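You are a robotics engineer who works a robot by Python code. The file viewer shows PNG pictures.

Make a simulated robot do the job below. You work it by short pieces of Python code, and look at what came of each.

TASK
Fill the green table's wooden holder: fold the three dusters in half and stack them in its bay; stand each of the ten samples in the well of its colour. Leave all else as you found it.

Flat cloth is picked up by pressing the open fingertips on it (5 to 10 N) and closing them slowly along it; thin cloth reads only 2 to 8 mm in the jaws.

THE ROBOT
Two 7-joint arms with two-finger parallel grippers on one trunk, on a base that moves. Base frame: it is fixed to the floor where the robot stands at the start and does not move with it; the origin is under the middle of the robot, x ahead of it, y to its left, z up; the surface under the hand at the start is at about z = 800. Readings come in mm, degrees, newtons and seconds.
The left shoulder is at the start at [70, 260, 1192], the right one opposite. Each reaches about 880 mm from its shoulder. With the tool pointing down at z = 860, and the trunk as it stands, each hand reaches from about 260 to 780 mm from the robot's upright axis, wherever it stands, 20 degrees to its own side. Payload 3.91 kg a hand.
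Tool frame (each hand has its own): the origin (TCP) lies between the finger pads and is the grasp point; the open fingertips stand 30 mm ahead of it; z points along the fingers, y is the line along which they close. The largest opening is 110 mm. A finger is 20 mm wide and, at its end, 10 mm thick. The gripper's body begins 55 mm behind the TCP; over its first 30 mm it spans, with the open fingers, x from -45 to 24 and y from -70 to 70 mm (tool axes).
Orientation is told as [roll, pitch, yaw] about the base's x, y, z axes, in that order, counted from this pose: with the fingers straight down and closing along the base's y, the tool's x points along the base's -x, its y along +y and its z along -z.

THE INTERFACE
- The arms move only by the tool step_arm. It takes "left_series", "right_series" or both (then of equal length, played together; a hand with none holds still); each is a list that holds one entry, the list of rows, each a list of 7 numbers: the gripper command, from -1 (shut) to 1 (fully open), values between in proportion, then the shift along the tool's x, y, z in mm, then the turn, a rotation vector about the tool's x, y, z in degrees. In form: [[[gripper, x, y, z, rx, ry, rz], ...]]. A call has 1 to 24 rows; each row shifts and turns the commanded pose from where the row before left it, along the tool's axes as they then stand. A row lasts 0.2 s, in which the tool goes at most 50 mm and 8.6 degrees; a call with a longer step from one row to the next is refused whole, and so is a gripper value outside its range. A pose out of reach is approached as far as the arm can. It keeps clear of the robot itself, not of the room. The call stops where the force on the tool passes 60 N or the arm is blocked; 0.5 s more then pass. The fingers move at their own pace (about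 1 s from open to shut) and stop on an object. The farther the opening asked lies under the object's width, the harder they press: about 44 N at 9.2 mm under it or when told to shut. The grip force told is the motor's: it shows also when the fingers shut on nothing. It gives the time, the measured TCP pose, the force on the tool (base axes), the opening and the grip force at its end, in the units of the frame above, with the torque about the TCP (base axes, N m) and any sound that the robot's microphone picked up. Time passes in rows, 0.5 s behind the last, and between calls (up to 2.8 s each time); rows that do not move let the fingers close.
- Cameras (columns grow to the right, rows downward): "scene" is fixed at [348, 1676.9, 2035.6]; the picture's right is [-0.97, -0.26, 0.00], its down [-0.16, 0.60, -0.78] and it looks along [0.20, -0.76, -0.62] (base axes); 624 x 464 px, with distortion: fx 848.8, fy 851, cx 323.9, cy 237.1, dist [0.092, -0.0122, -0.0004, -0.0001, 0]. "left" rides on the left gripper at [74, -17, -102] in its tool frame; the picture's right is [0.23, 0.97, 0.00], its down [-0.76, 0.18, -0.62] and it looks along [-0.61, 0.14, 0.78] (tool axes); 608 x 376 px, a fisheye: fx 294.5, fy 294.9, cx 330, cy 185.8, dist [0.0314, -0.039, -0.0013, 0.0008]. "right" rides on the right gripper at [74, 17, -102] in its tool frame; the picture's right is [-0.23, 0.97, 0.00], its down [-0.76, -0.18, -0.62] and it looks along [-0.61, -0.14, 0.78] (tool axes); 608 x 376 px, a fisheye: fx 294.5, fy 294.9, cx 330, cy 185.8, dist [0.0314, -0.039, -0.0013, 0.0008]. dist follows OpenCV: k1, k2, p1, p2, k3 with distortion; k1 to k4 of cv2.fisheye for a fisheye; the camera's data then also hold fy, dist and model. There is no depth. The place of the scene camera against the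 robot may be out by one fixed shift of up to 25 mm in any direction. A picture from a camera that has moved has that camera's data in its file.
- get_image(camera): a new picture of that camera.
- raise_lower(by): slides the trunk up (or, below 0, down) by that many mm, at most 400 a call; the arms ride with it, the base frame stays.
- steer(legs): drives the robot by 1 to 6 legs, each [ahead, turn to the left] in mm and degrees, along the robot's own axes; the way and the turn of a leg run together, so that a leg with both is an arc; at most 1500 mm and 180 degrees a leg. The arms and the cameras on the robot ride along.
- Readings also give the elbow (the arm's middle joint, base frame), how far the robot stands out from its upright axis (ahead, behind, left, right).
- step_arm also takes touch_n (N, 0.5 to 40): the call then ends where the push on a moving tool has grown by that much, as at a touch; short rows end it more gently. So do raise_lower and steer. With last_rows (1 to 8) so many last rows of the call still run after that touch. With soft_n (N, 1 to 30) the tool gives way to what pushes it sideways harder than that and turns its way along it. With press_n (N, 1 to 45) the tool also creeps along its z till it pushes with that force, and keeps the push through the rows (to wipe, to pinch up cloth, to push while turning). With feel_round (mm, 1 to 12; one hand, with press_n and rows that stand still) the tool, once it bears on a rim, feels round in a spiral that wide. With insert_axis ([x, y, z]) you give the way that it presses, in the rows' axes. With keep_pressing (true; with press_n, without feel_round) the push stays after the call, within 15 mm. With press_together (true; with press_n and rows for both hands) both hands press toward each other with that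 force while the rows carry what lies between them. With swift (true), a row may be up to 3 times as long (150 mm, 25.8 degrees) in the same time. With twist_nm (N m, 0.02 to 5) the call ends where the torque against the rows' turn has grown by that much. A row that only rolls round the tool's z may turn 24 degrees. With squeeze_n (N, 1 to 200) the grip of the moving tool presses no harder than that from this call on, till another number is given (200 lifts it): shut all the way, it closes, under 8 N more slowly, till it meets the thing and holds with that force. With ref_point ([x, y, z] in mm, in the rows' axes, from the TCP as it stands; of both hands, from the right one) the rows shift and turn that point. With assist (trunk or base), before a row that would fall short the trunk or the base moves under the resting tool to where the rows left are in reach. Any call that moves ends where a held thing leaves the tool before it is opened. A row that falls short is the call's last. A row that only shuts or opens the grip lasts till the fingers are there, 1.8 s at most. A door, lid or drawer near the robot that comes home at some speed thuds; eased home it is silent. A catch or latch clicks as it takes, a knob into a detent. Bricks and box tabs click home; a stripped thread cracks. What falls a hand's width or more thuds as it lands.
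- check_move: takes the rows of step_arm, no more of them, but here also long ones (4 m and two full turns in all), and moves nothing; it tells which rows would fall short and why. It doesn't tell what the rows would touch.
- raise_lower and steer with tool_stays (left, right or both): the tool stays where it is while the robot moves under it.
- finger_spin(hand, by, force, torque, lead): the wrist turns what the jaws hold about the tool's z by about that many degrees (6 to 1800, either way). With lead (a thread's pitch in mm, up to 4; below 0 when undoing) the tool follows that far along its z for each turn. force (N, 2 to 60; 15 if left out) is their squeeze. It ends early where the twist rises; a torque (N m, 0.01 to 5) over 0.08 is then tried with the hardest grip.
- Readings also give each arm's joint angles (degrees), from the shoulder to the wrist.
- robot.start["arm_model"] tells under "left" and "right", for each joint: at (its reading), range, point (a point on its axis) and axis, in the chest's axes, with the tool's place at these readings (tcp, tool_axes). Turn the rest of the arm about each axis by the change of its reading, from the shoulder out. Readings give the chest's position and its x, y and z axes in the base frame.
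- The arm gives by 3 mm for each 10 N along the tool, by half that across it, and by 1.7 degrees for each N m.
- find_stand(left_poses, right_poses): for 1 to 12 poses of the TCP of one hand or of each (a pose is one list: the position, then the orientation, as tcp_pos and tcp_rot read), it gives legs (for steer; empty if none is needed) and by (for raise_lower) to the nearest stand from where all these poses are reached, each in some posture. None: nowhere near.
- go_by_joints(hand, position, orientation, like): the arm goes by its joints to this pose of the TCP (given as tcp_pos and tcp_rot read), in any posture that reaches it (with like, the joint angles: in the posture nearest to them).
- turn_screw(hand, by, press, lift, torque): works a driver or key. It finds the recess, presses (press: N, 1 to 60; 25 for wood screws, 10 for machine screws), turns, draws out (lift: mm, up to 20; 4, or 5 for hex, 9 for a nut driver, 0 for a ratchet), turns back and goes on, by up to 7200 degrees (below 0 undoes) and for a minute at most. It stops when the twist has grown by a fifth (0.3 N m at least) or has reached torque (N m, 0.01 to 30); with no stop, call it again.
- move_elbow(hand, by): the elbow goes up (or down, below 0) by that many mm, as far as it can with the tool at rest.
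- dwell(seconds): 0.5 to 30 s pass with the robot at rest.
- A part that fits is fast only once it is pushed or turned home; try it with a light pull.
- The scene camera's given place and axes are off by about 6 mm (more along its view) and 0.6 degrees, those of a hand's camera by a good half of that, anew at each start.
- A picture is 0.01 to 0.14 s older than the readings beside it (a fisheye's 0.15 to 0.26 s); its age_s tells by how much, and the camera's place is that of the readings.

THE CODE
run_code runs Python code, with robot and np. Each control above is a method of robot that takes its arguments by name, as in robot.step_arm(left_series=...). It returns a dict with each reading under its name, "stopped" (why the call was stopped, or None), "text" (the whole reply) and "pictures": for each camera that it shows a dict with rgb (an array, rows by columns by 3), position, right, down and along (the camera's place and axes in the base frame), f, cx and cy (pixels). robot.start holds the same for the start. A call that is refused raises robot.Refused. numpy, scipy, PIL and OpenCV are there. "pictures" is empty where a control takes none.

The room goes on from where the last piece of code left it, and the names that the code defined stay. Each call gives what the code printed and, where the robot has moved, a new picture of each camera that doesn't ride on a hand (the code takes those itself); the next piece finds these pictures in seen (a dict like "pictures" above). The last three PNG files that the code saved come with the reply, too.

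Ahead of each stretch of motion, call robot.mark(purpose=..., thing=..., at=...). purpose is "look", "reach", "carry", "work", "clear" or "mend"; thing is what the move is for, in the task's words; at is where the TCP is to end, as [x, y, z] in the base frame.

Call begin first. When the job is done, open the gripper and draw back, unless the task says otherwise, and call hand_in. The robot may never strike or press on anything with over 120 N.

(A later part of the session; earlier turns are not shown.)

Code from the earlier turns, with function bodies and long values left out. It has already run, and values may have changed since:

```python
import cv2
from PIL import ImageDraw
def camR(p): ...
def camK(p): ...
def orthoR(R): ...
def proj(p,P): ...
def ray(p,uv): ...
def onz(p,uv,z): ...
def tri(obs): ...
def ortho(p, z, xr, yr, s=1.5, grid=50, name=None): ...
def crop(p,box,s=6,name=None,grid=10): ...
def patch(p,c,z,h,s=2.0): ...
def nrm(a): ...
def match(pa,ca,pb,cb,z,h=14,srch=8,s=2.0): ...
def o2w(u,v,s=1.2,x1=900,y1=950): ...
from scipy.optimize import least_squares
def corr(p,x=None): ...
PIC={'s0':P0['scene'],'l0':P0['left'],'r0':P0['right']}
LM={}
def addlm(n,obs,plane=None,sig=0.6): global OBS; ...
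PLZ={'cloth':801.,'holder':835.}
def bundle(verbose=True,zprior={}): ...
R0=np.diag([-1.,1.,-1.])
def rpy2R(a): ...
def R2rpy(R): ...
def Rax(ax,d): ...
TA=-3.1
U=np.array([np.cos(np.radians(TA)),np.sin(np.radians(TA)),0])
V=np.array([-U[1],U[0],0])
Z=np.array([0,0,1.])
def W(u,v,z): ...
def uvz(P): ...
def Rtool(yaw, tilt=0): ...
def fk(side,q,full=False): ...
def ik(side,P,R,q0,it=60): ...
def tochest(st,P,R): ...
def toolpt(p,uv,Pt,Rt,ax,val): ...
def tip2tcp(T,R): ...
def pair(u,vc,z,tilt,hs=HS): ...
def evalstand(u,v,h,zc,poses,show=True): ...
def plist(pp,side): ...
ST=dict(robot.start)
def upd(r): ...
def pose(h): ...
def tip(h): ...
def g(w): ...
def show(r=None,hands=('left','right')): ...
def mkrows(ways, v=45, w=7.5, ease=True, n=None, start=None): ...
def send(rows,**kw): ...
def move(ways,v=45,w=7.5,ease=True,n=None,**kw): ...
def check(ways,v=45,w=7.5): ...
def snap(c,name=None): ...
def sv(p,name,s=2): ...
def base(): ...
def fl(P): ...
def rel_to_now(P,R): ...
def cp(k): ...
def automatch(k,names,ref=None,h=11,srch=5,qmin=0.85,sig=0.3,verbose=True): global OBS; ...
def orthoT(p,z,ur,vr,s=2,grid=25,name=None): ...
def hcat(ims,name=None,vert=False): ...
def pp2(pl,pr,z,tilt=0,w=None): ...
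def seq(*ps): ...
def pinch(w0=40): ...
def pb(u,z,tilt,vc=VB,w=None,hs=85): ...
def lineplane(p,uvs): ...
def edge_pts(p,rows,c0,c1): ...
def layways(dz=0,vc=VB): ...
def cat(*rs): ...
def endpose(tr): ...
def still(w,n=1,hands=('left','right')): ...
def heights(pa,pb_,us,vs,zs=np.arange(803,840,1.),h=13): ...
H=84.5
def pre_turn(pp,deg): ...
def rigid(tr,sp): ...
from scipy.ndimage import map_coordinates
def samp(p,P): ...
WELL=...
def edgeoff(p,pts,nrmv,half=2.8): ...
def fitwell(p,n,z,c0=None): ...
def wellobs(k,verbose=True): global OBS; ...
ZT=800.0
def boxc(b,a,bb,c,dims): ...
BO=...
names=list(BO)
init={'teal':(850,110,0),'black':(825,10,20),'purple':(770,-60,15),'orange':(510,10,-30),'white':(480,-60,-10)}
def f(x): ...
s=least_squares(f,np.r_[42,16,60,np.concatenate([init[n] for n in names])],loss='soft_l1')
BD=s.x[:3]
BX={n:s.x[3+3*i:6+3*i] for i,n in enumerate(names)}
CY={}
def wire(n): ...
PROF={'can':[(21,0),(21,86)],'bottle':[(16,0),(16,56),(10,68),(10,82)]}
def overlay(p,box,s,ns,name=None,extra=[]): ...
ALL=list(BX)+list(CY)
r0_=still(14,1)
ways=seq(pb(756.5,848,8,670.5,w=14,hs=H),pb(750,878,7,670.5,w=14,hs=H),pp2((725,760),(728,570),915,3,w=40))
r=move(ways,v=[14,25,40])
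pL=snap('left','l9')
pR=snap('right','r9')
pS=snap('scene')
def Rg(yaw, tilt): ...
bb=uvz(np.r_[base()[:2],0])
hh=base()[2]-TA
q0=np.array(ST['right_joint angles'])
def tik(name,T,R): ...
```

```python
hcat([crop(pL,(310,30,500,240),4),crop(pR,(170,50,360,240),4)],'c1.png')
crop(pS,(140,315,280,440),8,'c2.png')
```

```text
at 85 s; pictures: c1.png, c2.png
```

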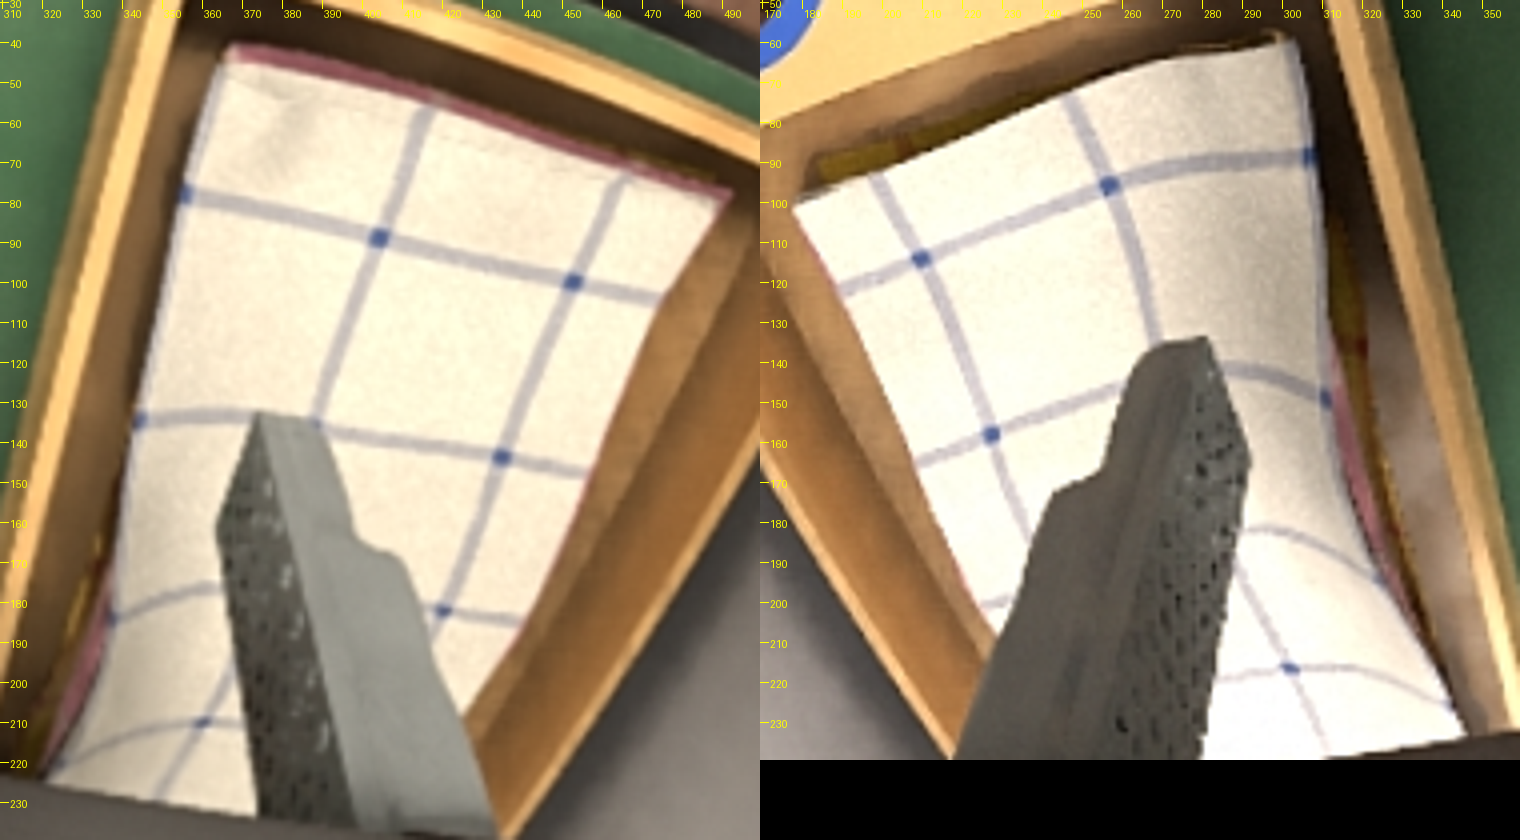

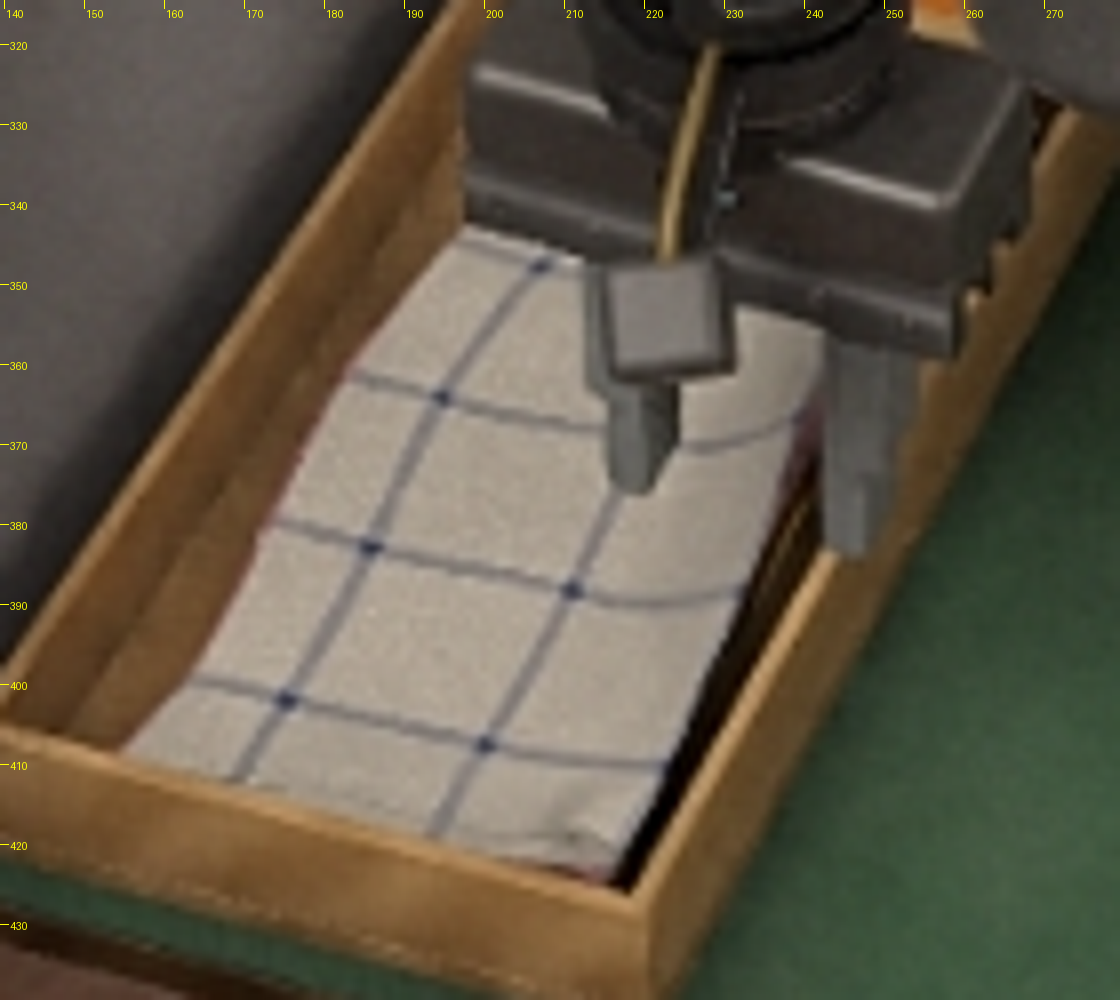

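```python
for obs in [[(pL,(355.5,78)),(pS,(222,410))],[(pL,(344.3,134.5)),(pS,(232,388.2))],[(pL,(337.8,184)),(pR,(324.3,194.5)),(pS,(239,366.5))],[(pL,(324.5,220.5)),(pR,(311,149.3))],[(pL,(360,210)),(pR,(268,143))]]:
    X,e=tri([(corr(p),uv) for p,uv in obs]); print(uvz(X).round(1),np.round(e,1))
```

```text
[748.4 770.6 830.1] [1.1 1.1]
[750.7 721.6 835.6] [0.3 0.3]
[758.3 669.4 837.7] [0.7 0.1 0.8]
[756.5 618.7 837.8] [0.6 0.6]
[800.1 617.5 813.4] [1.5 1.5]
at 85 s; pictures: none, as the robot has not moved
```

```python
Rv=Rg(90,0); RLp=Rtool(-90,0)
def T(u,v,z,R,w=None): return (tip2tcp(W(u,v,z),R),R,w)
robot.mark(purpose='work',thing='stack of dusters: pat the fold flat',at=fl(T(757,645,816,Rv)[0]))
ways={'left':[T(630,825,945,RLp,110),T(530,850,960,RLp,110)],'right':[T(750,630,885,Rv,4),T(757,645,846,Rv,4)]}
check(ways,v=35)
r=move(ways,v=35); show(r)
r=move({'right':[T(757,645,813,Rv)]},v=5,ease=False,touch_n=3); show(r,['right'])
pR=snap('right'); sv(pR,'r.png')
```

```text
8 rows; right hand would fall short: row 6, 7 (row 6: joint 2 at its end (1 is at the shoulder); short by 11.0 mm and 0.0 degrees; no clear posture reaches the last pose from here; it does with the base 100.0 mm ahead and 0.0 to the left; it does with the tool turned by [-1.0, -15.0, 0.0] degrees about the base axes; with assist the robot looks for a place from which the rows are in reach)
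l tip uvz [577.1 840.4 954.3] rpy [0.2, -0.1, -92.8] F [0.2, -0.1, 0.1] w 110.0 gf 0.2 q [121, 46, -124, 126, -69, 11, 67]
r tip uvz [751.8 635.5 874.8] rpy [0.0, 0.1, 86.9] F [0.0, 0.1, 0.1] w 4.0 gf 0.1 q [98, -24, -123, 44, -68, 30, 81]
  > right hand out of reach, approached as far as the arm can: row 6 (row 6: joint 2 at its end (1 is at the shoulder); short by 11.0 mm and 0.0 degrees)
  > left joints allow a turn about the tool's z of: [240.0, -100.0]
  > right joints allow a turn about the tool's z of: [100.0, -260.0]
r tip uvz [752.4 635.8 865.6] rpy [-0.3, -0.5, 86.9] F [0.0, 0.2, 0.2] w 4.0 gf 0.0 q [97, -23, -122, 45, -67, 28, 82]
  > right hand out of reach, approached as far as the arm can: row 3 (row 3: joint 2 at its end (1 is at the shoulder); short by 5.0 mm and 0.0 degrees)
  > right joints allow a turn about the tool's z of: [90.0, -260.0]
at 88 s; pictures: scene, r.png
```

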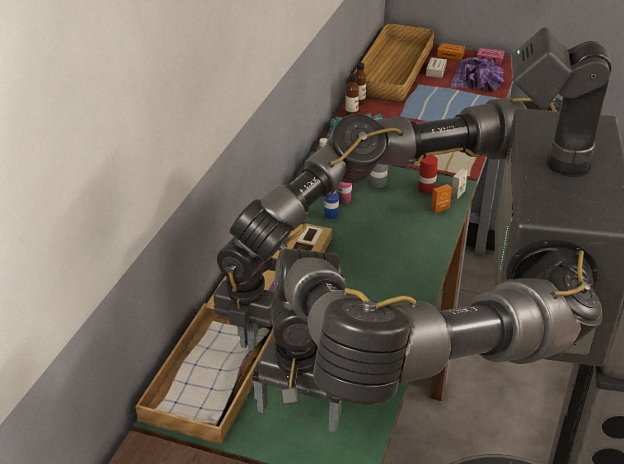

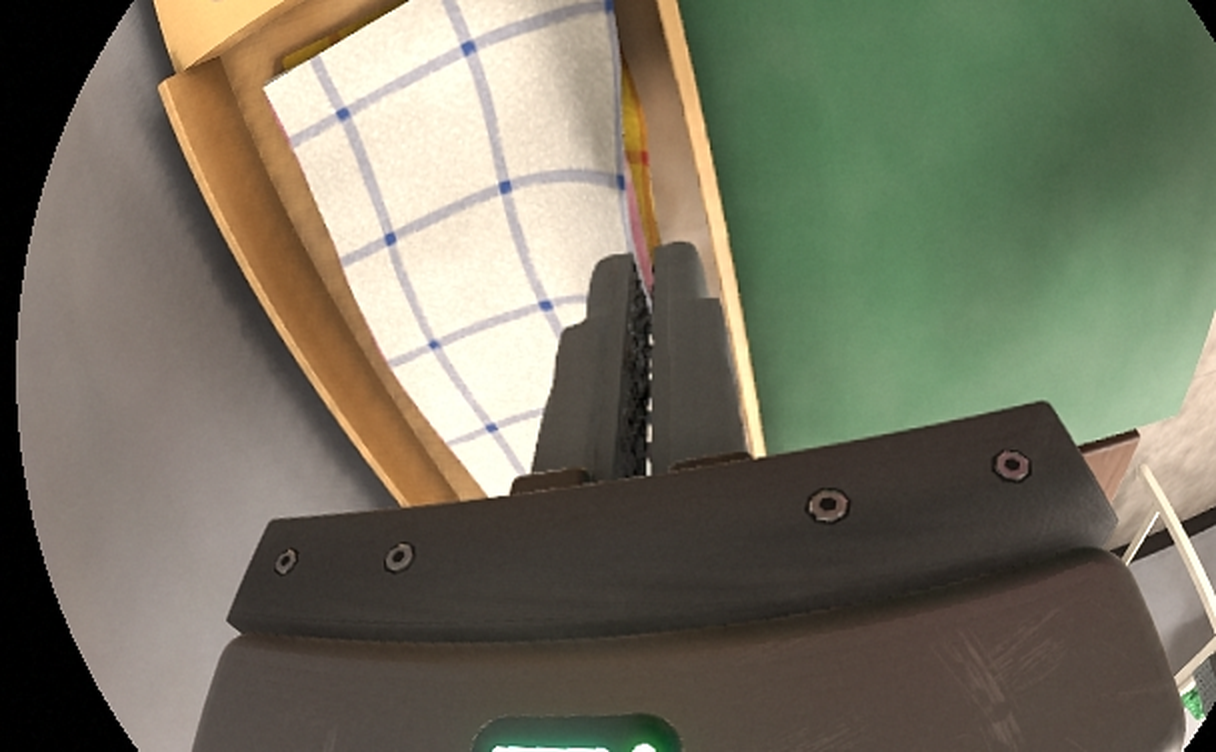

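```python
def okrows(rows):
    n=len(next(iter(rows.values())))
    t=robot.check_move(**{h+'_series':[x[:24]] for h,x in rows.items()})['text']
    if 'every row is in reach' not in t: raise RuntimeError(t)
def go(ways,v=45,w=7.5,ease=True,n=None,**kw):
    rows,tr=mkrows(ways,v,w,ease,n); okrows(rows); return send(rows,**kw)
Rp=Rg(90,-15); print(uvz(Rp[:,2]))
r=go({'right':[T(759,640,843,Rp,4)]},v=15); show(r,['right'])
r=go({'right':[T(758,640,816,Rp)]},v=5,ease=False,touch_n=3); show(r,['right'])
pR=snap('right'); sv(pR,'r.png')
```

```text
[ 2.76623576e-17  2.58819045e-01 -9.65925826e-01]
r tip uvz [758.6 640.  842.8] rpy [0.0, -15.0, 86.9] F [0.1, 0.3, 0.4] w 4.0 gf 0.1 q [92, -9, -112, 62, -56, 14, 84]
  > right joints allow a turn about the tool's z of: [110.0, -280.0]
STOPPED: stopped in row 6 (right hand): the force on the tool changed by as much as was asked; the commanded pose now lies on the row's line, as far along as the tool got
r tip uvz [758.2 640.4 824.3] rpy [0.1, -15.0, 86.9] F [-0.1, 0.5, 2.5] w 4.0 gf 0.0 q [90, -9, -113, 60, -55, 14, 83]
  > right joints allow a turn about the tool's z of: [110.0, -280.0]
  > stopped in row 6 (right hand): the force on the tool changed by as much as was asked; the commanded pose now lies on the row's line, as far along as the tool got
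at 91 s; pictures: scene, r.png
```

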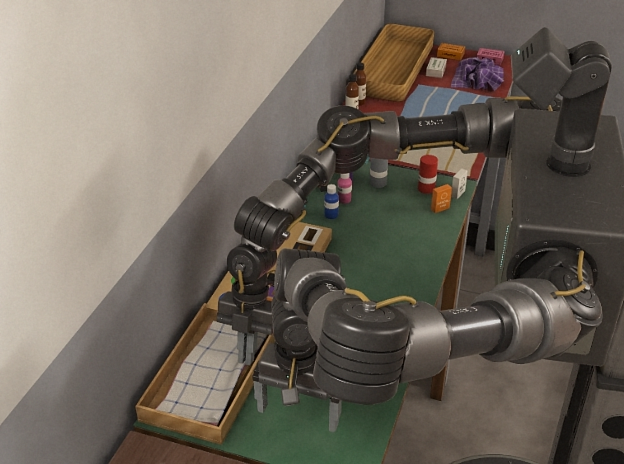

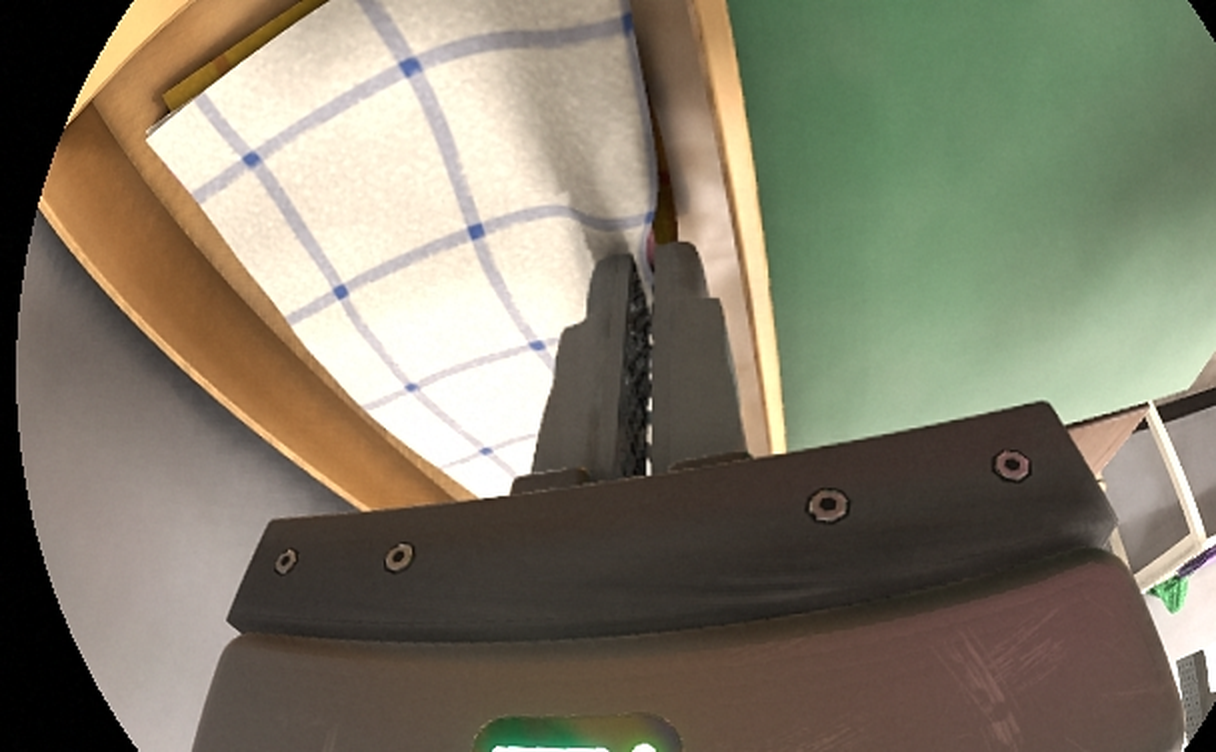

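```python
def boxR(n): return Rg(90+BX[n][2],0)
n='orange'; u,v,_=BX[n]; R=boxR(n)
robot.mark(purpose='reach',thing='orange sample',at=fl(T(u,v,838,R)[0]))
r=go({'right':[T(756,632,858,Rp,4),T(720,550,912,Rg(88,-8),40),T(600,200,925,Rg(68,0)),T(u+2,v+10,905,R),T(u,v,876,R),T(u,v,838,R)]},v=[22,45,48,48,30,20]); show(r,['right'])
pR=snap('right'); pS=snap('scene')
overlay(corr(pR),(200,0,460,240),4,[n],'c1.png'); crop(pS,(140,300,290,440),7,'c2.png')
```

```text
Traceback (most recent call last):
  File "code35", line 5, in <module>
    r=go({'right':[T(756,632,858,Rp,4),T(720,550,912,Rg(88,-8),40),T(600,200,925,Rg(68,0)),T(u+2,v+10,905,R),T(u,v,876,R),T(u,v,838,R)]},v=[22,45,48,48,30,20]); show(r,['right'])
  File "code34", line 7, in go
    rows,tr=mkrows(ways,v,w,ease,n); okrows(rows); return send(rows,**kw)
                                     ~~~~~~^^^^^^
  File "code34", line 5, in okrows
    if 'every row is in reach' not in t: raise RuntimeError(t)
                                         ^^^^^^^^^^^^^^^^^^^^^
RuntimeError: right hand would fall short: row 16, 17 (row 16: joint 3, 4 at its end (1 is at the shoulder); short by 35.0 mm and 3.0 degrees; another posture of the arm reaches the last pose; with assist the robot looks for a place from which the rows are in reach)
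at 91 s; pictures: scene
```

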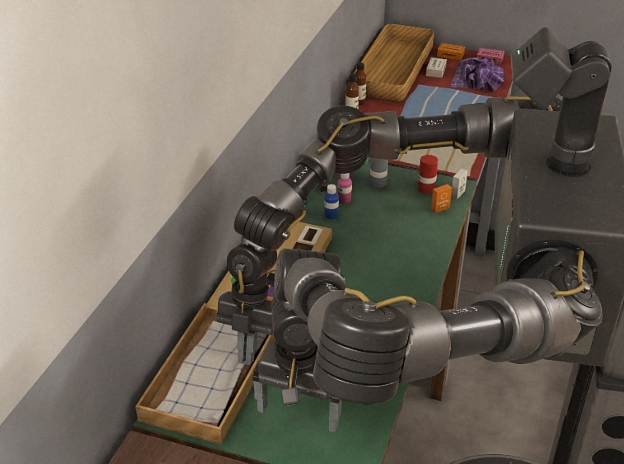

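```python
def test(ways,v=45,w=7.5):
    rows,tr=mkrows(ways,v,w); n_=len(next(iter(rows.values())))
    t=robot.check_move(**{h+'_series':[x[:24]] for h,x in rows.items()})['text']; print(n_,t)
for mid in [(680,230,620,50),(660,220,590,40)]:
    ways={'right':[T(756,632,858,Rp,4),T(730,550,905,Rg(88,-8),40),T(mid[0],mid[1],912,Rg(70,0)),T(mid[2],mid[3],905,Rg(55,0)),T(u+8,v,888,R),T(u,v,868,R),T(u,v,838,R)]}
    test(ways,v=[22,45,48,48,45,25,18])
```

```text
22 right hand would fall short: row 18, 19 (row 18: joint 3, 5 at its end (1 is at the shoulder); short by 48.0 mm and 2.0 degrees; another posture of the arm reaches the last pose; with assist the robot looks for a place from which the rows are in reach)
22 right hand would fall short: row 18, 19 (row 18: joint 3, 5 at its end (1 is at the shoulder); short by 48.0 mm and 4.0 degrees; another posture of the arm reaches the last pose; with assist the robot looks for a place from which the rows are in reach)
at 91 s; pictures: scene
```

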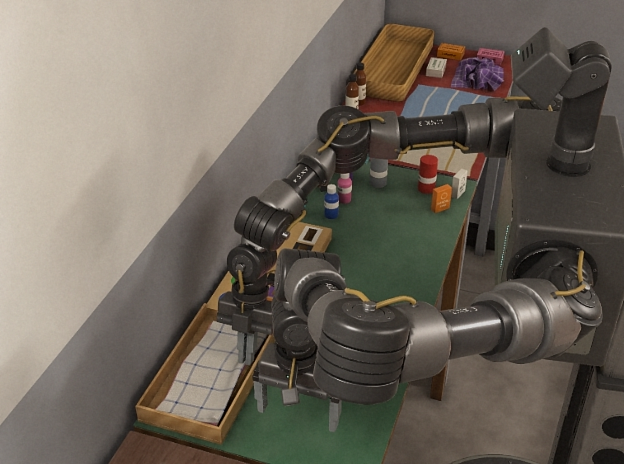

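```python
robot.mark(purpose='clear',thing='stack of dusters',at=fl(T(700,520,925,Rg(92,0))[0]))
r=go({'right':[T(756,632,858,Rp,4),T(738,590,900,Rg(90,-9),40),T(700,520,925,Rg(92,0))]},v=[22,40,40]); show(r,['right'])
pR=snap('right','r10'); pS=snap('scene'); crop(pS,(140,300,290,440),7,'c2.png'); sv(pR,'r.png')
n='white'; u,v,_=BX[n]; R=boxR(n)
robot.mark(purpose='reach',thing='white sample',at=fl(T(u,v,838,R)[0]))
r=upd(robot.steer(legs=[[0,-25]])); show(r); print(base())
PIC['r11']=snap('right'); sv(PIC['r11'],'r2.png')
ways={'right':[T(610,100,922,Rg(70,0)),T(u+12,v+14,912,R),T(u,v,876,R),T(u,v,838,R)]}
test(ways,v=[48,45,30,20])
```

```text
r tip uvz [700.  519.9 925.4] rpy [0.1, 0.1, 88.9] F [0.1, 0.3, 0.0] w 40.0 gf 0.0 q [107, 1, -111, 92, -69, 16, 98]
  > right joints allow a turn about the tool's z of: [70.0, -290.0]
l tip uvz [704.1 643.  954.4] rpy [0.2, -0.1, -118.0] F [0.0, 0.0, 0.1] w 110.0 gf 0.0 q [121, 46, -123, 126, -70, 11, 67]
r tip uvz [678.1 301.2 924.9] rpy [0.2, 0.2, 63.7] F [0.1, 0.2, 0.0] w 40.0 gf 0.1 q [107, 1, -111, 92, -69, 16, 98]
[222.8 445.5 -19.1]
15 every row is in reach
at 95 s; pictures: scene, c2.png, r.png, r2.png
```

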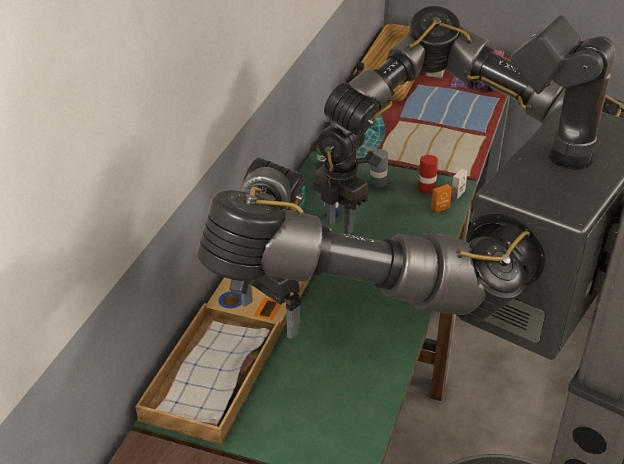

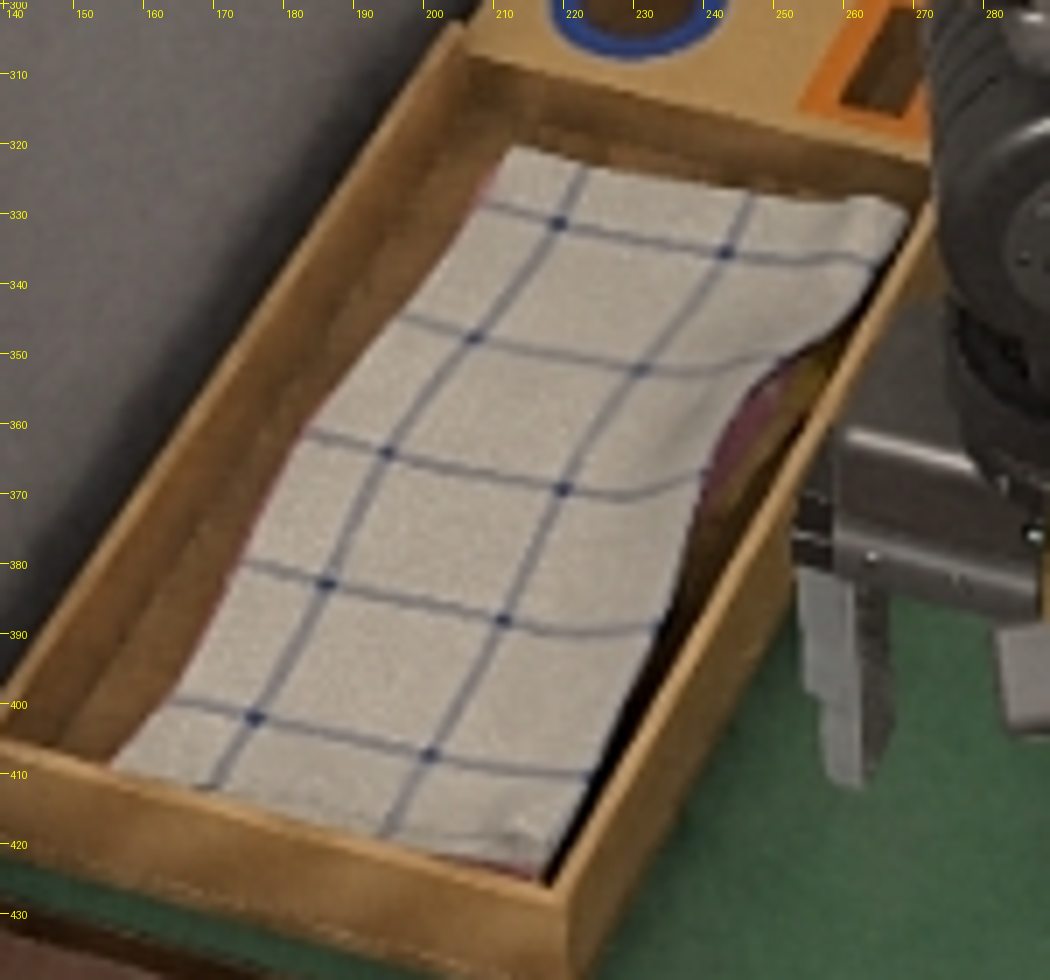

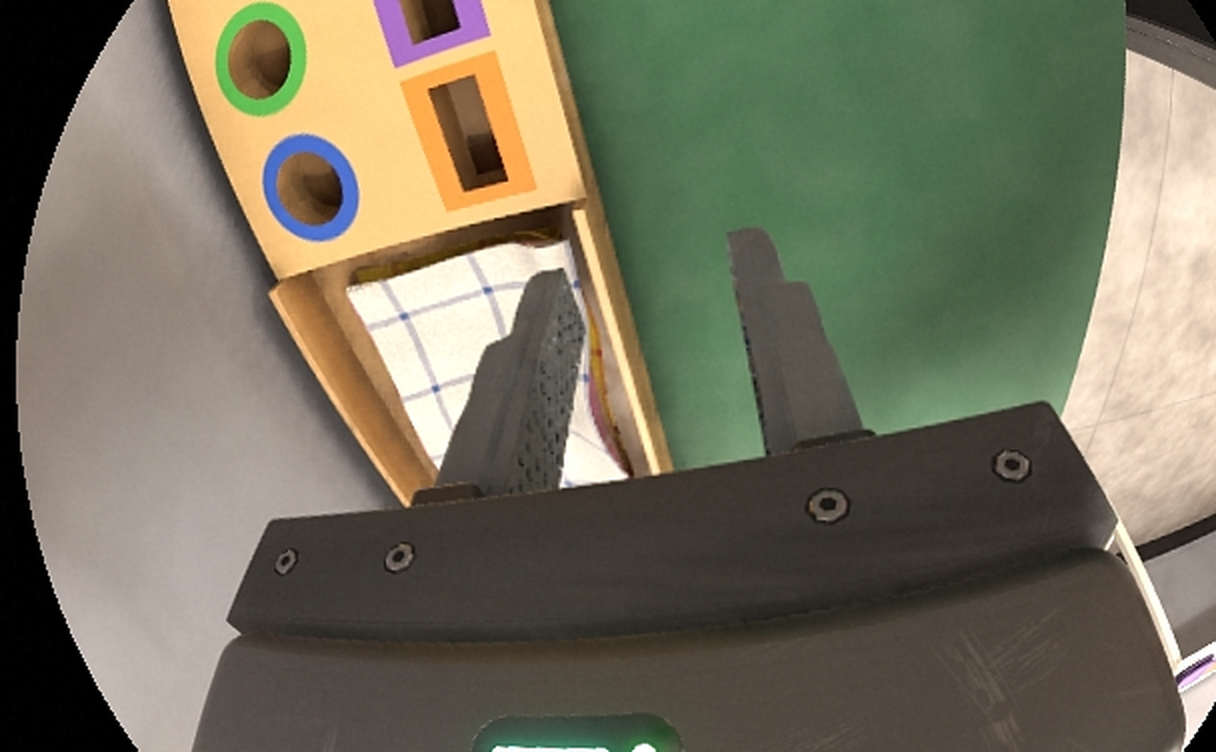

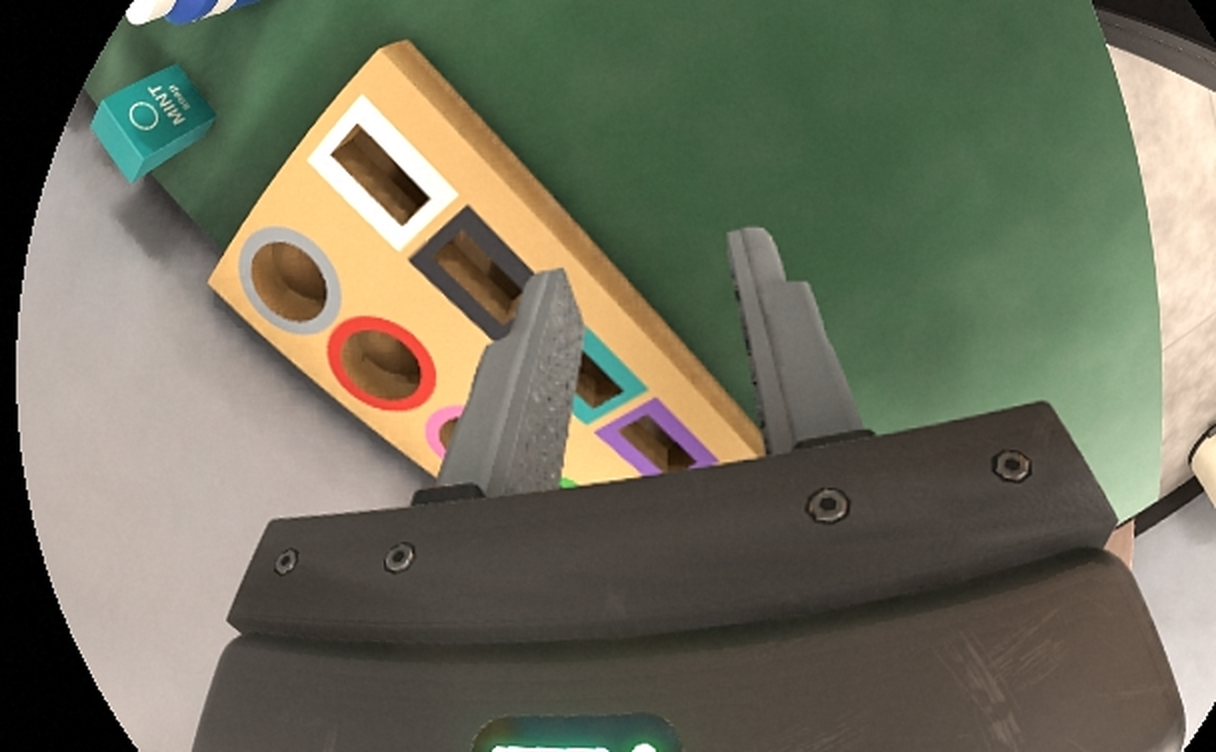

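```python
r=go(ways,v=[48,45,30,20]); show(r,['right'])
pR=snap('right')
overlay(corr(pR),(200,0,460,240),4,[n],'c1.png')
```

```text
r tip uvz [487.4 -91.9 837.4] rpy [0.0, -0.1, 71.0] F [0.1, 0.3, 0.2] w 40.0 gf 0.0 q [105, 63, -126, 112, -67, -1, 46]
  > right joints allow a turn about the tool's z of: [120.0, -220.0]
at 98 s; pictures: scene, c1.png
```

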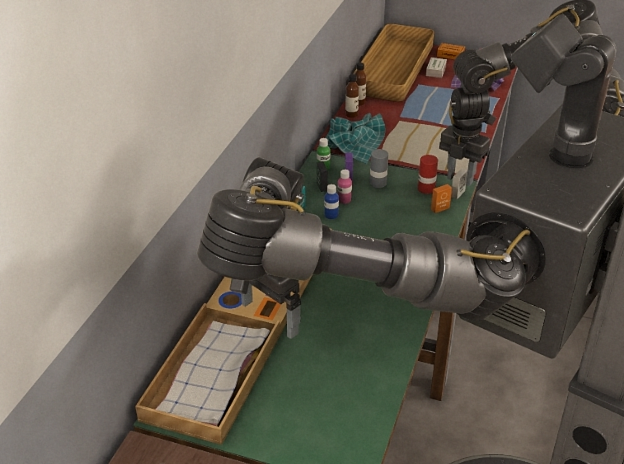

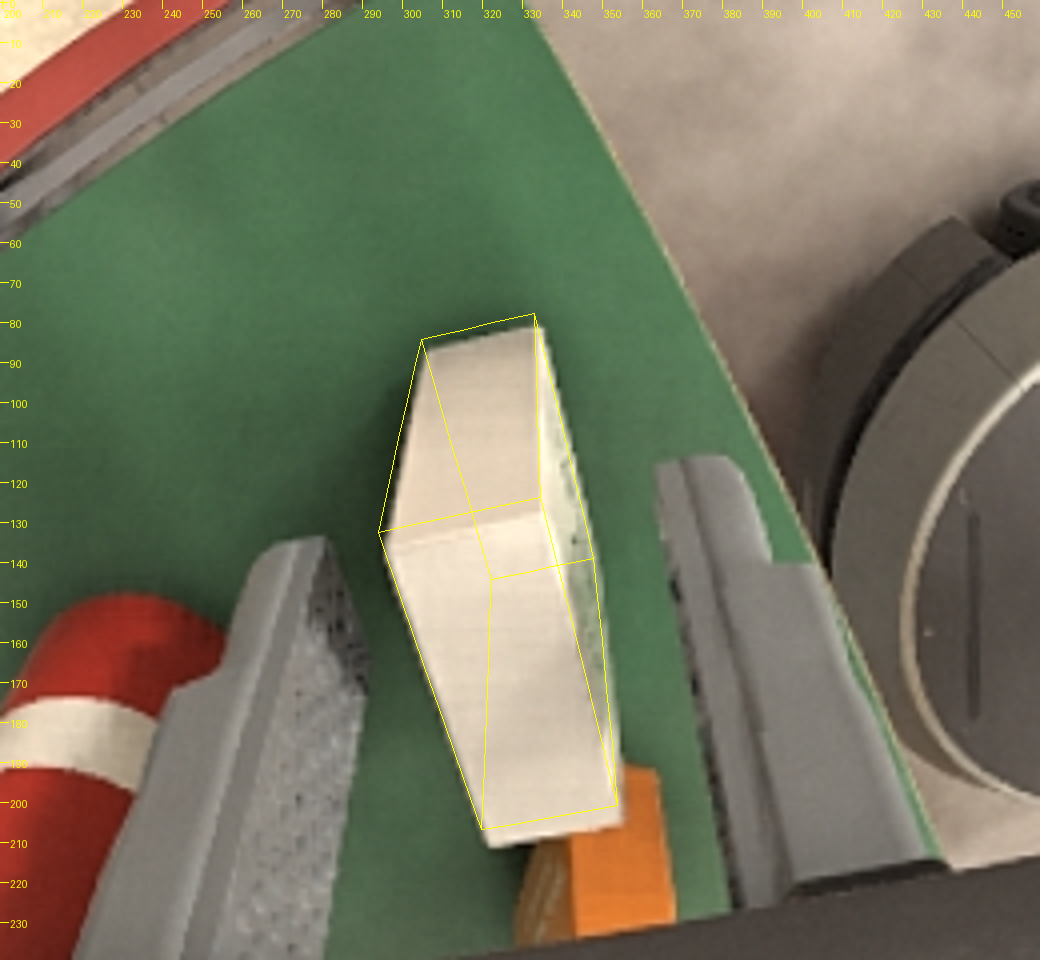

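```python
def raybox(o,D,lo,hi):
    with np.errstate(divide='ignore',invalid='ignore'):
        t1=(np.array(lo)-o)/D; t2=(np.array(hi)-o)/D
    tn=np.minimum(t1,t2).max(1); tf=np.maximum(t1,t2).min(1)
    return (tn<tf)&(tf>0),tn
def hidden(p,X,w,m=1.5):
    Pt,Rt=p['tool']; o=Rt.T@(p['position']-Pt); D=(X-p['position'])@Rt; hid=np.zeros(len(X),bool)
    bx=[((-45,-70,-110),(25,70,-53))]
    for s_ in(1,-1):
        for th,z1 in((10,30),(16,4)):
            y=sorted([s_*(w/2-m),s_*(w/2+th+m)]); bx.append(((-10-m,y[0],-56),(10+m,y[1],z1+m)))
    for lo,hi in bx:
        h_,tn=raybox(o,D,lo,hi); hid|=h_&(tn<1.03)
    return hid
def model_pts(n,x,cam,dz=0):
    P=[];Tn=[]
    if n in BX:
        nn=Rax(Z,x[2])@U; ll=Rax(Z,x[2])@V; ax=[nn,ll,Z]; hs=np.array([BD[1],BD[0],BD[2]])/2; c=W(x[0],x[1],ZT+dz+hs[2])
        for k in range(3):
            i,j=[a for a in range(3) if a!=k]
            for si in(-1,1):
                for sj in(-1,1):
                    e=c+si*hs[i]*ax[i]+sj*hs[j]*ax[j]
                    vi=(cam-e)@ax[i]*si>0; vj=(cam-e)@ax[j]*sj>0
                    for t in np.linspace(-.8,.8,12): P.append(e+t*hs[k]*ax[k]); Tn.append(np.r_[ax[k],1 if vi!=vj else (0.5 if vi and vj else 0)])
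    else:
        c=W(x[0],x[1],ZT+dz); d=(cam-c)*[1,1,0]; dist=np.linalg.norm(d); d/=dist; e=np.cross(Z,d)
        for r_,h0,h1,top,bot in SEG['can' if n in('red','grey') else 'bottle']:
            a0=np.arccos(min(1,r_/dist))
            for a in np.linspace(-np.pi,np.pi,40,endpoint=False):
                rad=np.cos(a)*d+np.sin(a)*e; tg=np.cross(Z,rad)
                if top: P.append(c+r_*rad+h1*Z); Tn.append(np.r_[tg,1 if abs(a)>a0 else 0.5])
                if bot: P.append(c+r_*rad+h0*Z); Tn.append(np.r_[tg,1 if abs(a)<a0-.15 else 0])
            for s_ in(-1,1):
                for h_ in np.linspace(h0+2,h1-2,8): P.append(c+r_*(np.cos(a0)*d+s_*np.sin(a0)*e)+h_*Z); Tn.append(np.r_[Z,1 if dist>r_*1.6 else 0])
    return np.array(P),np.array(Tn)
SEG={'can':[(21.5,0,88,1,1)],'bottle':[(16.5,0,57,0,1),(10.5,70,84,1,0)]}
def edgefit(p,n,x0,w,dz=0,fitz=False,srch=(7,4,2.5),draw=None):
    im=cv2.GaussianBlur(p['rgb'].astype(np.float32),(0,0),0.8); x=np.array(x0,float); m=len(x)
    for sr in srch:
        P,Tn=model_pts(n,x,p['position'],dz); uv=proj(p,P)
        ok=(Tn[:,3]==1)&(uv[:,0]>8)&(uv[:,0]<im.shape[1]-8)&(uv[:,1]>8)&(uv[:,1]<im.shape[0]-8)
        if w is not None: ok&=~hidden(p,P,w)
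        tg=proj(p,P+Tn[:,:3]*.5)-uv; nv=np.c_[tg[:,1],-tg[:,0]]; nv/=np.linalg.norm(nv,axis=1)[:,None]+1e-9
        t=np.arange(-sr-1,sr+1.01,.25); Q=uv[:,None]+nv[:,None]*t[None,:,None]
        c=np.stack([map_coordinates(im[...,k],[Q[...,1],Q[...,0]],order=1,mode='nearest') for k in range(3)],-1)
        gr=np.linalg.norm(c[:,8:]-c[:,:-8],axis=-1); i=(gr*np.exp(-.5*(t[4:-4]/(sr*1.2))**2)).argmax(1); gm=gr[np.arange(len(i)),i]
        ok&=(gm>14)&(i>0)&(i<gr.shape[1]-1); E=uv+nv*t[4:-4][i][:,None]
        def f(y):
            Pn,_=model_pts(n,y[:m],p['position'],y[m] if fitz else dz); return ((proj(p,Pn)-E)*nv).sum(1)[ok]
        s=least_squares(f,np.r_[x,dz] if fitz else x,loss='cauchy',f_scale=.7); x=s.x[:m]
        if fitz: dz=s.x[m]
    if draw:
        lo=np.maximum(uv.min(0)-35,0).astype(int); hi=np.minimum(uv.max(0)+35,im.shape[1::-1]).astype(int); sc=4
        I=crop(p,(lo[0],lo[1],hi[0],hi[1]),sc); d=ImageDraw.Draw(I); P,Tn=model_pts(n,x,p['position'],dz)
        for q,tn,o in zip((proj(p,P)-lo+.5)*sc,Tn,ok):
            if tn[3]>0: d.ellipse([q[0]-1.5,q[1]-1.5,q[0]+1.5,q[1]+1.5],fill=(255,255,0) if o else (0,200,255))
        I.save(draw)
    print('fit',n,x.round(1),'dz',round(dz,1),'pts',ok.sum(),'med res',np.median(np.abs(s.fun)).round(2))
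    return x,dz
x,_=edgefit(corr(pR),n,BX[n],40); edgefit(corr(pR),n,BX[n],40,fitz=True)
r=send({'right':[[-1,0,0,0,0,0,0]]},squeeze_n=10); show(r,['right'])
pR=snap('right'); x,_=edgefit(corr(pR),n,x,ST['right_gripper_width'],draw='c1.png')
Pt,Rt=pose('right'); print('box centre in tool',(Rt.T@(W(x[0],x[1],ZT)-Pt)).round(1))
```

```text
fit white [487.4 -88.6 -15.1] dz 0 pts 72 med res 0.28
fit white [486.8 -89.5 -15.6] dz 2.4 pts 72 med res 0.23
r tip uvz [487.6 -91.5 837.3] rpy [0.1, -0.1, 71.0] F [0.0, 0.2, -0.2] w 17.8 gf 7.0 q [105, 63, -126, 112, -67, -1, 46]
  > right joints allow a turn about the tool's z of: [120.0, -220.0]
fit white [488.1 -88.9 -16.1] dz 0 pts 37 med res 0.25
box centre in tool [-2.6  0.2 67.3]
at 100 s; pictures: scene, c1.png
```

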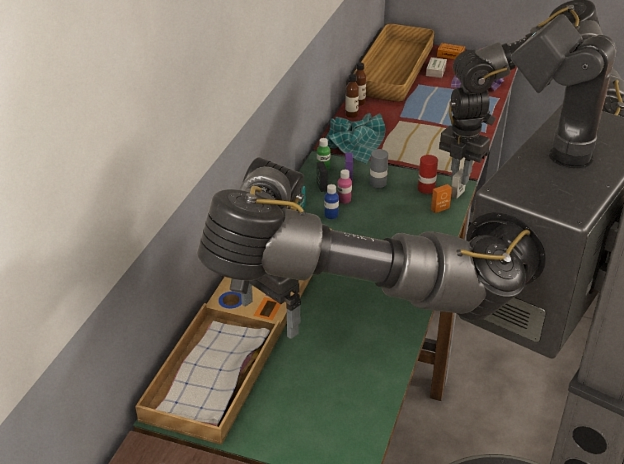

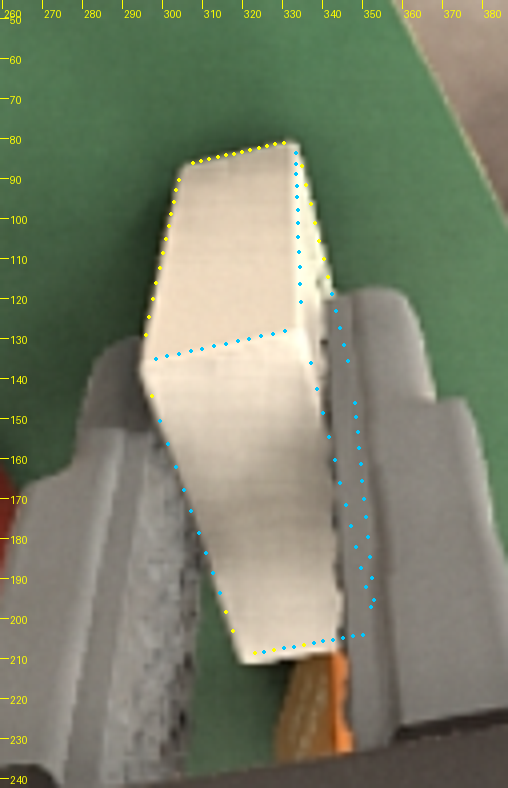

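```python
ZT=800.6; BD=np.array([43,17.5,61.6])
x,_=edgefit(corr(pR),n,x,ST['right_gripper_width'])
HOLD={}
def sethold(n,x):
    Pt,Rt=pose('right'); HOLD.update(n=n,off=Rt.T@(W(x[0],x[1],ZT)-Pt),R=Rt); print('base of',n,'in tool',HOLD['off'].round(1))
sethold(n,x); HOLD['off'][1]=0
def O(u,v,zb,R,w=None): return (W(u,v,zb)-R@HOLD['off'],R,w)
def objnow():
    Pt,Rt=pose('right'); return uvz(Pt+Rt@HOLD['off'])
WP={k:uvz(LM['w_'+k])[:2] for k in WELL}; ZH=PLZ['holder']
wu,wv=WP[n]; Rw=Rg(90,0)
robot.mark(purpose='carry',thing='white sample to its well',at=fl(O(wu,wv,807,Rw)[0]))
r=go({'right':[O(x[0],x[1],845,R),O(x[0]+14,x[1]+28,897,R),O(640,110,900,Rg(82,0)),O(wu-14,wv-10,875,Rw),O(wu,wv,840,Rw)]},v=[25,35,48,45,20]); show(r,['right']); print(objnow())
def wellview(n,name='c1.png'):
    p=snap('right'); q=corr(p); o=objnow(); out={}
    for k in WELL:
        f=fitwell(q,k,ZH,WP[k])
        if f and f[3]<0.3: print(' well',k,(f[0]-WP[k]).round(1),f[1].round(1),f[2]); out[k]=f[0]-WP[k]
    ex=[]
    for k in WELL:
        if len(WELL[k])==4:
            a=np.linspace(0,2*np.pi,40); ex.append(W(*WP[k],ZH)+WELL[k][3]*(np.cos(a)[:,None]*U+np.sin(a)[:,None]*V))
        else:
            cs=[W(WP[k][0]+a*10.5,WP[k][1]+b_*23.5,ZH) for a,b_ in[(1,1),(1,-1),(-1,-1),(-1,1),(1,1)]]
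            ex+= [np.linspace(cs[i],cs[i+1],6) for i in range(4)]
    im=overlay(q,(130,0,530,260),3,[],None,ex); d=ImageDraw.Draw(im)
    xx=np.r_[o[:2],0] if n in BX else o[:2]
    P,Tn=model_pts(n,xx,q['position'],o[2]-ZT)
    for a,tn in zip((proj(q,P)-[130,0]+.5)*3,Tn):
        if tn[3]>0: d.ellipse([a[0]-1,a[1]-1,a[0]+1,a[1]+1],fill=(0,220,255))
    im.save(name)
    y,_=edgefit(q,n,xx,ST['right_gripper_width'],dz=o[2]-ZT,srch=(4,2.5)); print(' seen minus reckoned',(y[:2]-o[:2]).round(1))
    return p,out,y
p,out,y=wellview(n)
```

```text
fit white [487.9 -88.9 -15.8] dz 0 pts 40 med res 0.24
base of white in tool [-2.5  0.4 66.7]
r tip uvz [770.7 224.1 877.2] rpy [-0.3, 0.1, 87.2] F [0.1, 0.4, -0.3] w 17.8 gf 7.5 q [100, -1, -119, 63, -68, 21, 50]
  > right joints allow a turn about the tool's z of: [130.0, -240.0]
[770.84013237 226.56162414 840.49147581]
 well red [1. 1.] [32. 32.] 40
 well grey [1.  0.6] [32. 32.] 72
fit white [7.703e+02 2.269e+02 1.000e-01] dz 39.9 pts 40 med res 0.29
 seen minus reckoned [-0.5  0.3]
at 105 s; pictures: scene, c1.png
```

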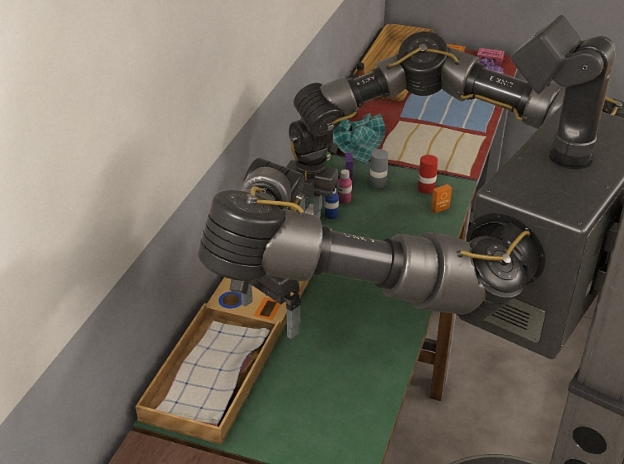

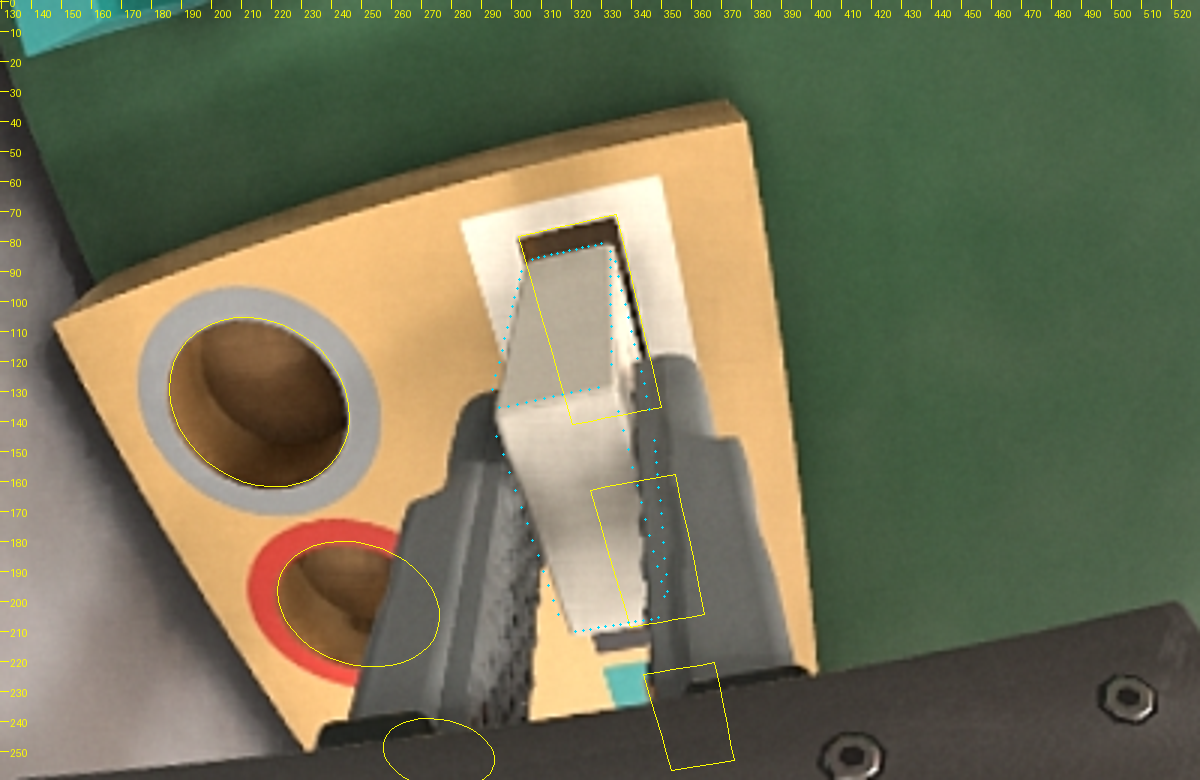

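```python
ZH=830.2
o=objnow()
r=go({'right':[O(o[0]+0.6,o[1],835,Rw),O(o[0]+0.6,o[1],799,Rw)]},v=5,ease=False,touch_n=3); show(r,['right']); print(objnow(),ST['right_torque'])
sv(snap('right'),'r.png')
```

```text
STOPPED: stopped in row 9 (right hand): the force on the tool changed by as much as was asked; the commanded pose now lies on the row's line, as far along as the tool got
r tip uvz [771.6 224.3 843.9] rpy [0.4, -0.2, 86.7] F [-0.2, 0.4, -0.5] w 17.8 gf 7.6 q [97, -2, -122, 60, -65, 22, 50]
  > right joints allow a turn about the tool's z of: [130.0, -240.0]
  > stopped in row 9 (right hand): the force on the tool changed by as much as was asked; the commanded pose now lies on the row's line, as far along as the tool got
[771.35054058 226.88113414 807.20547846] [-0.05, -0.03, 0.01]
at 107 s; pictures: scene, r.png
```

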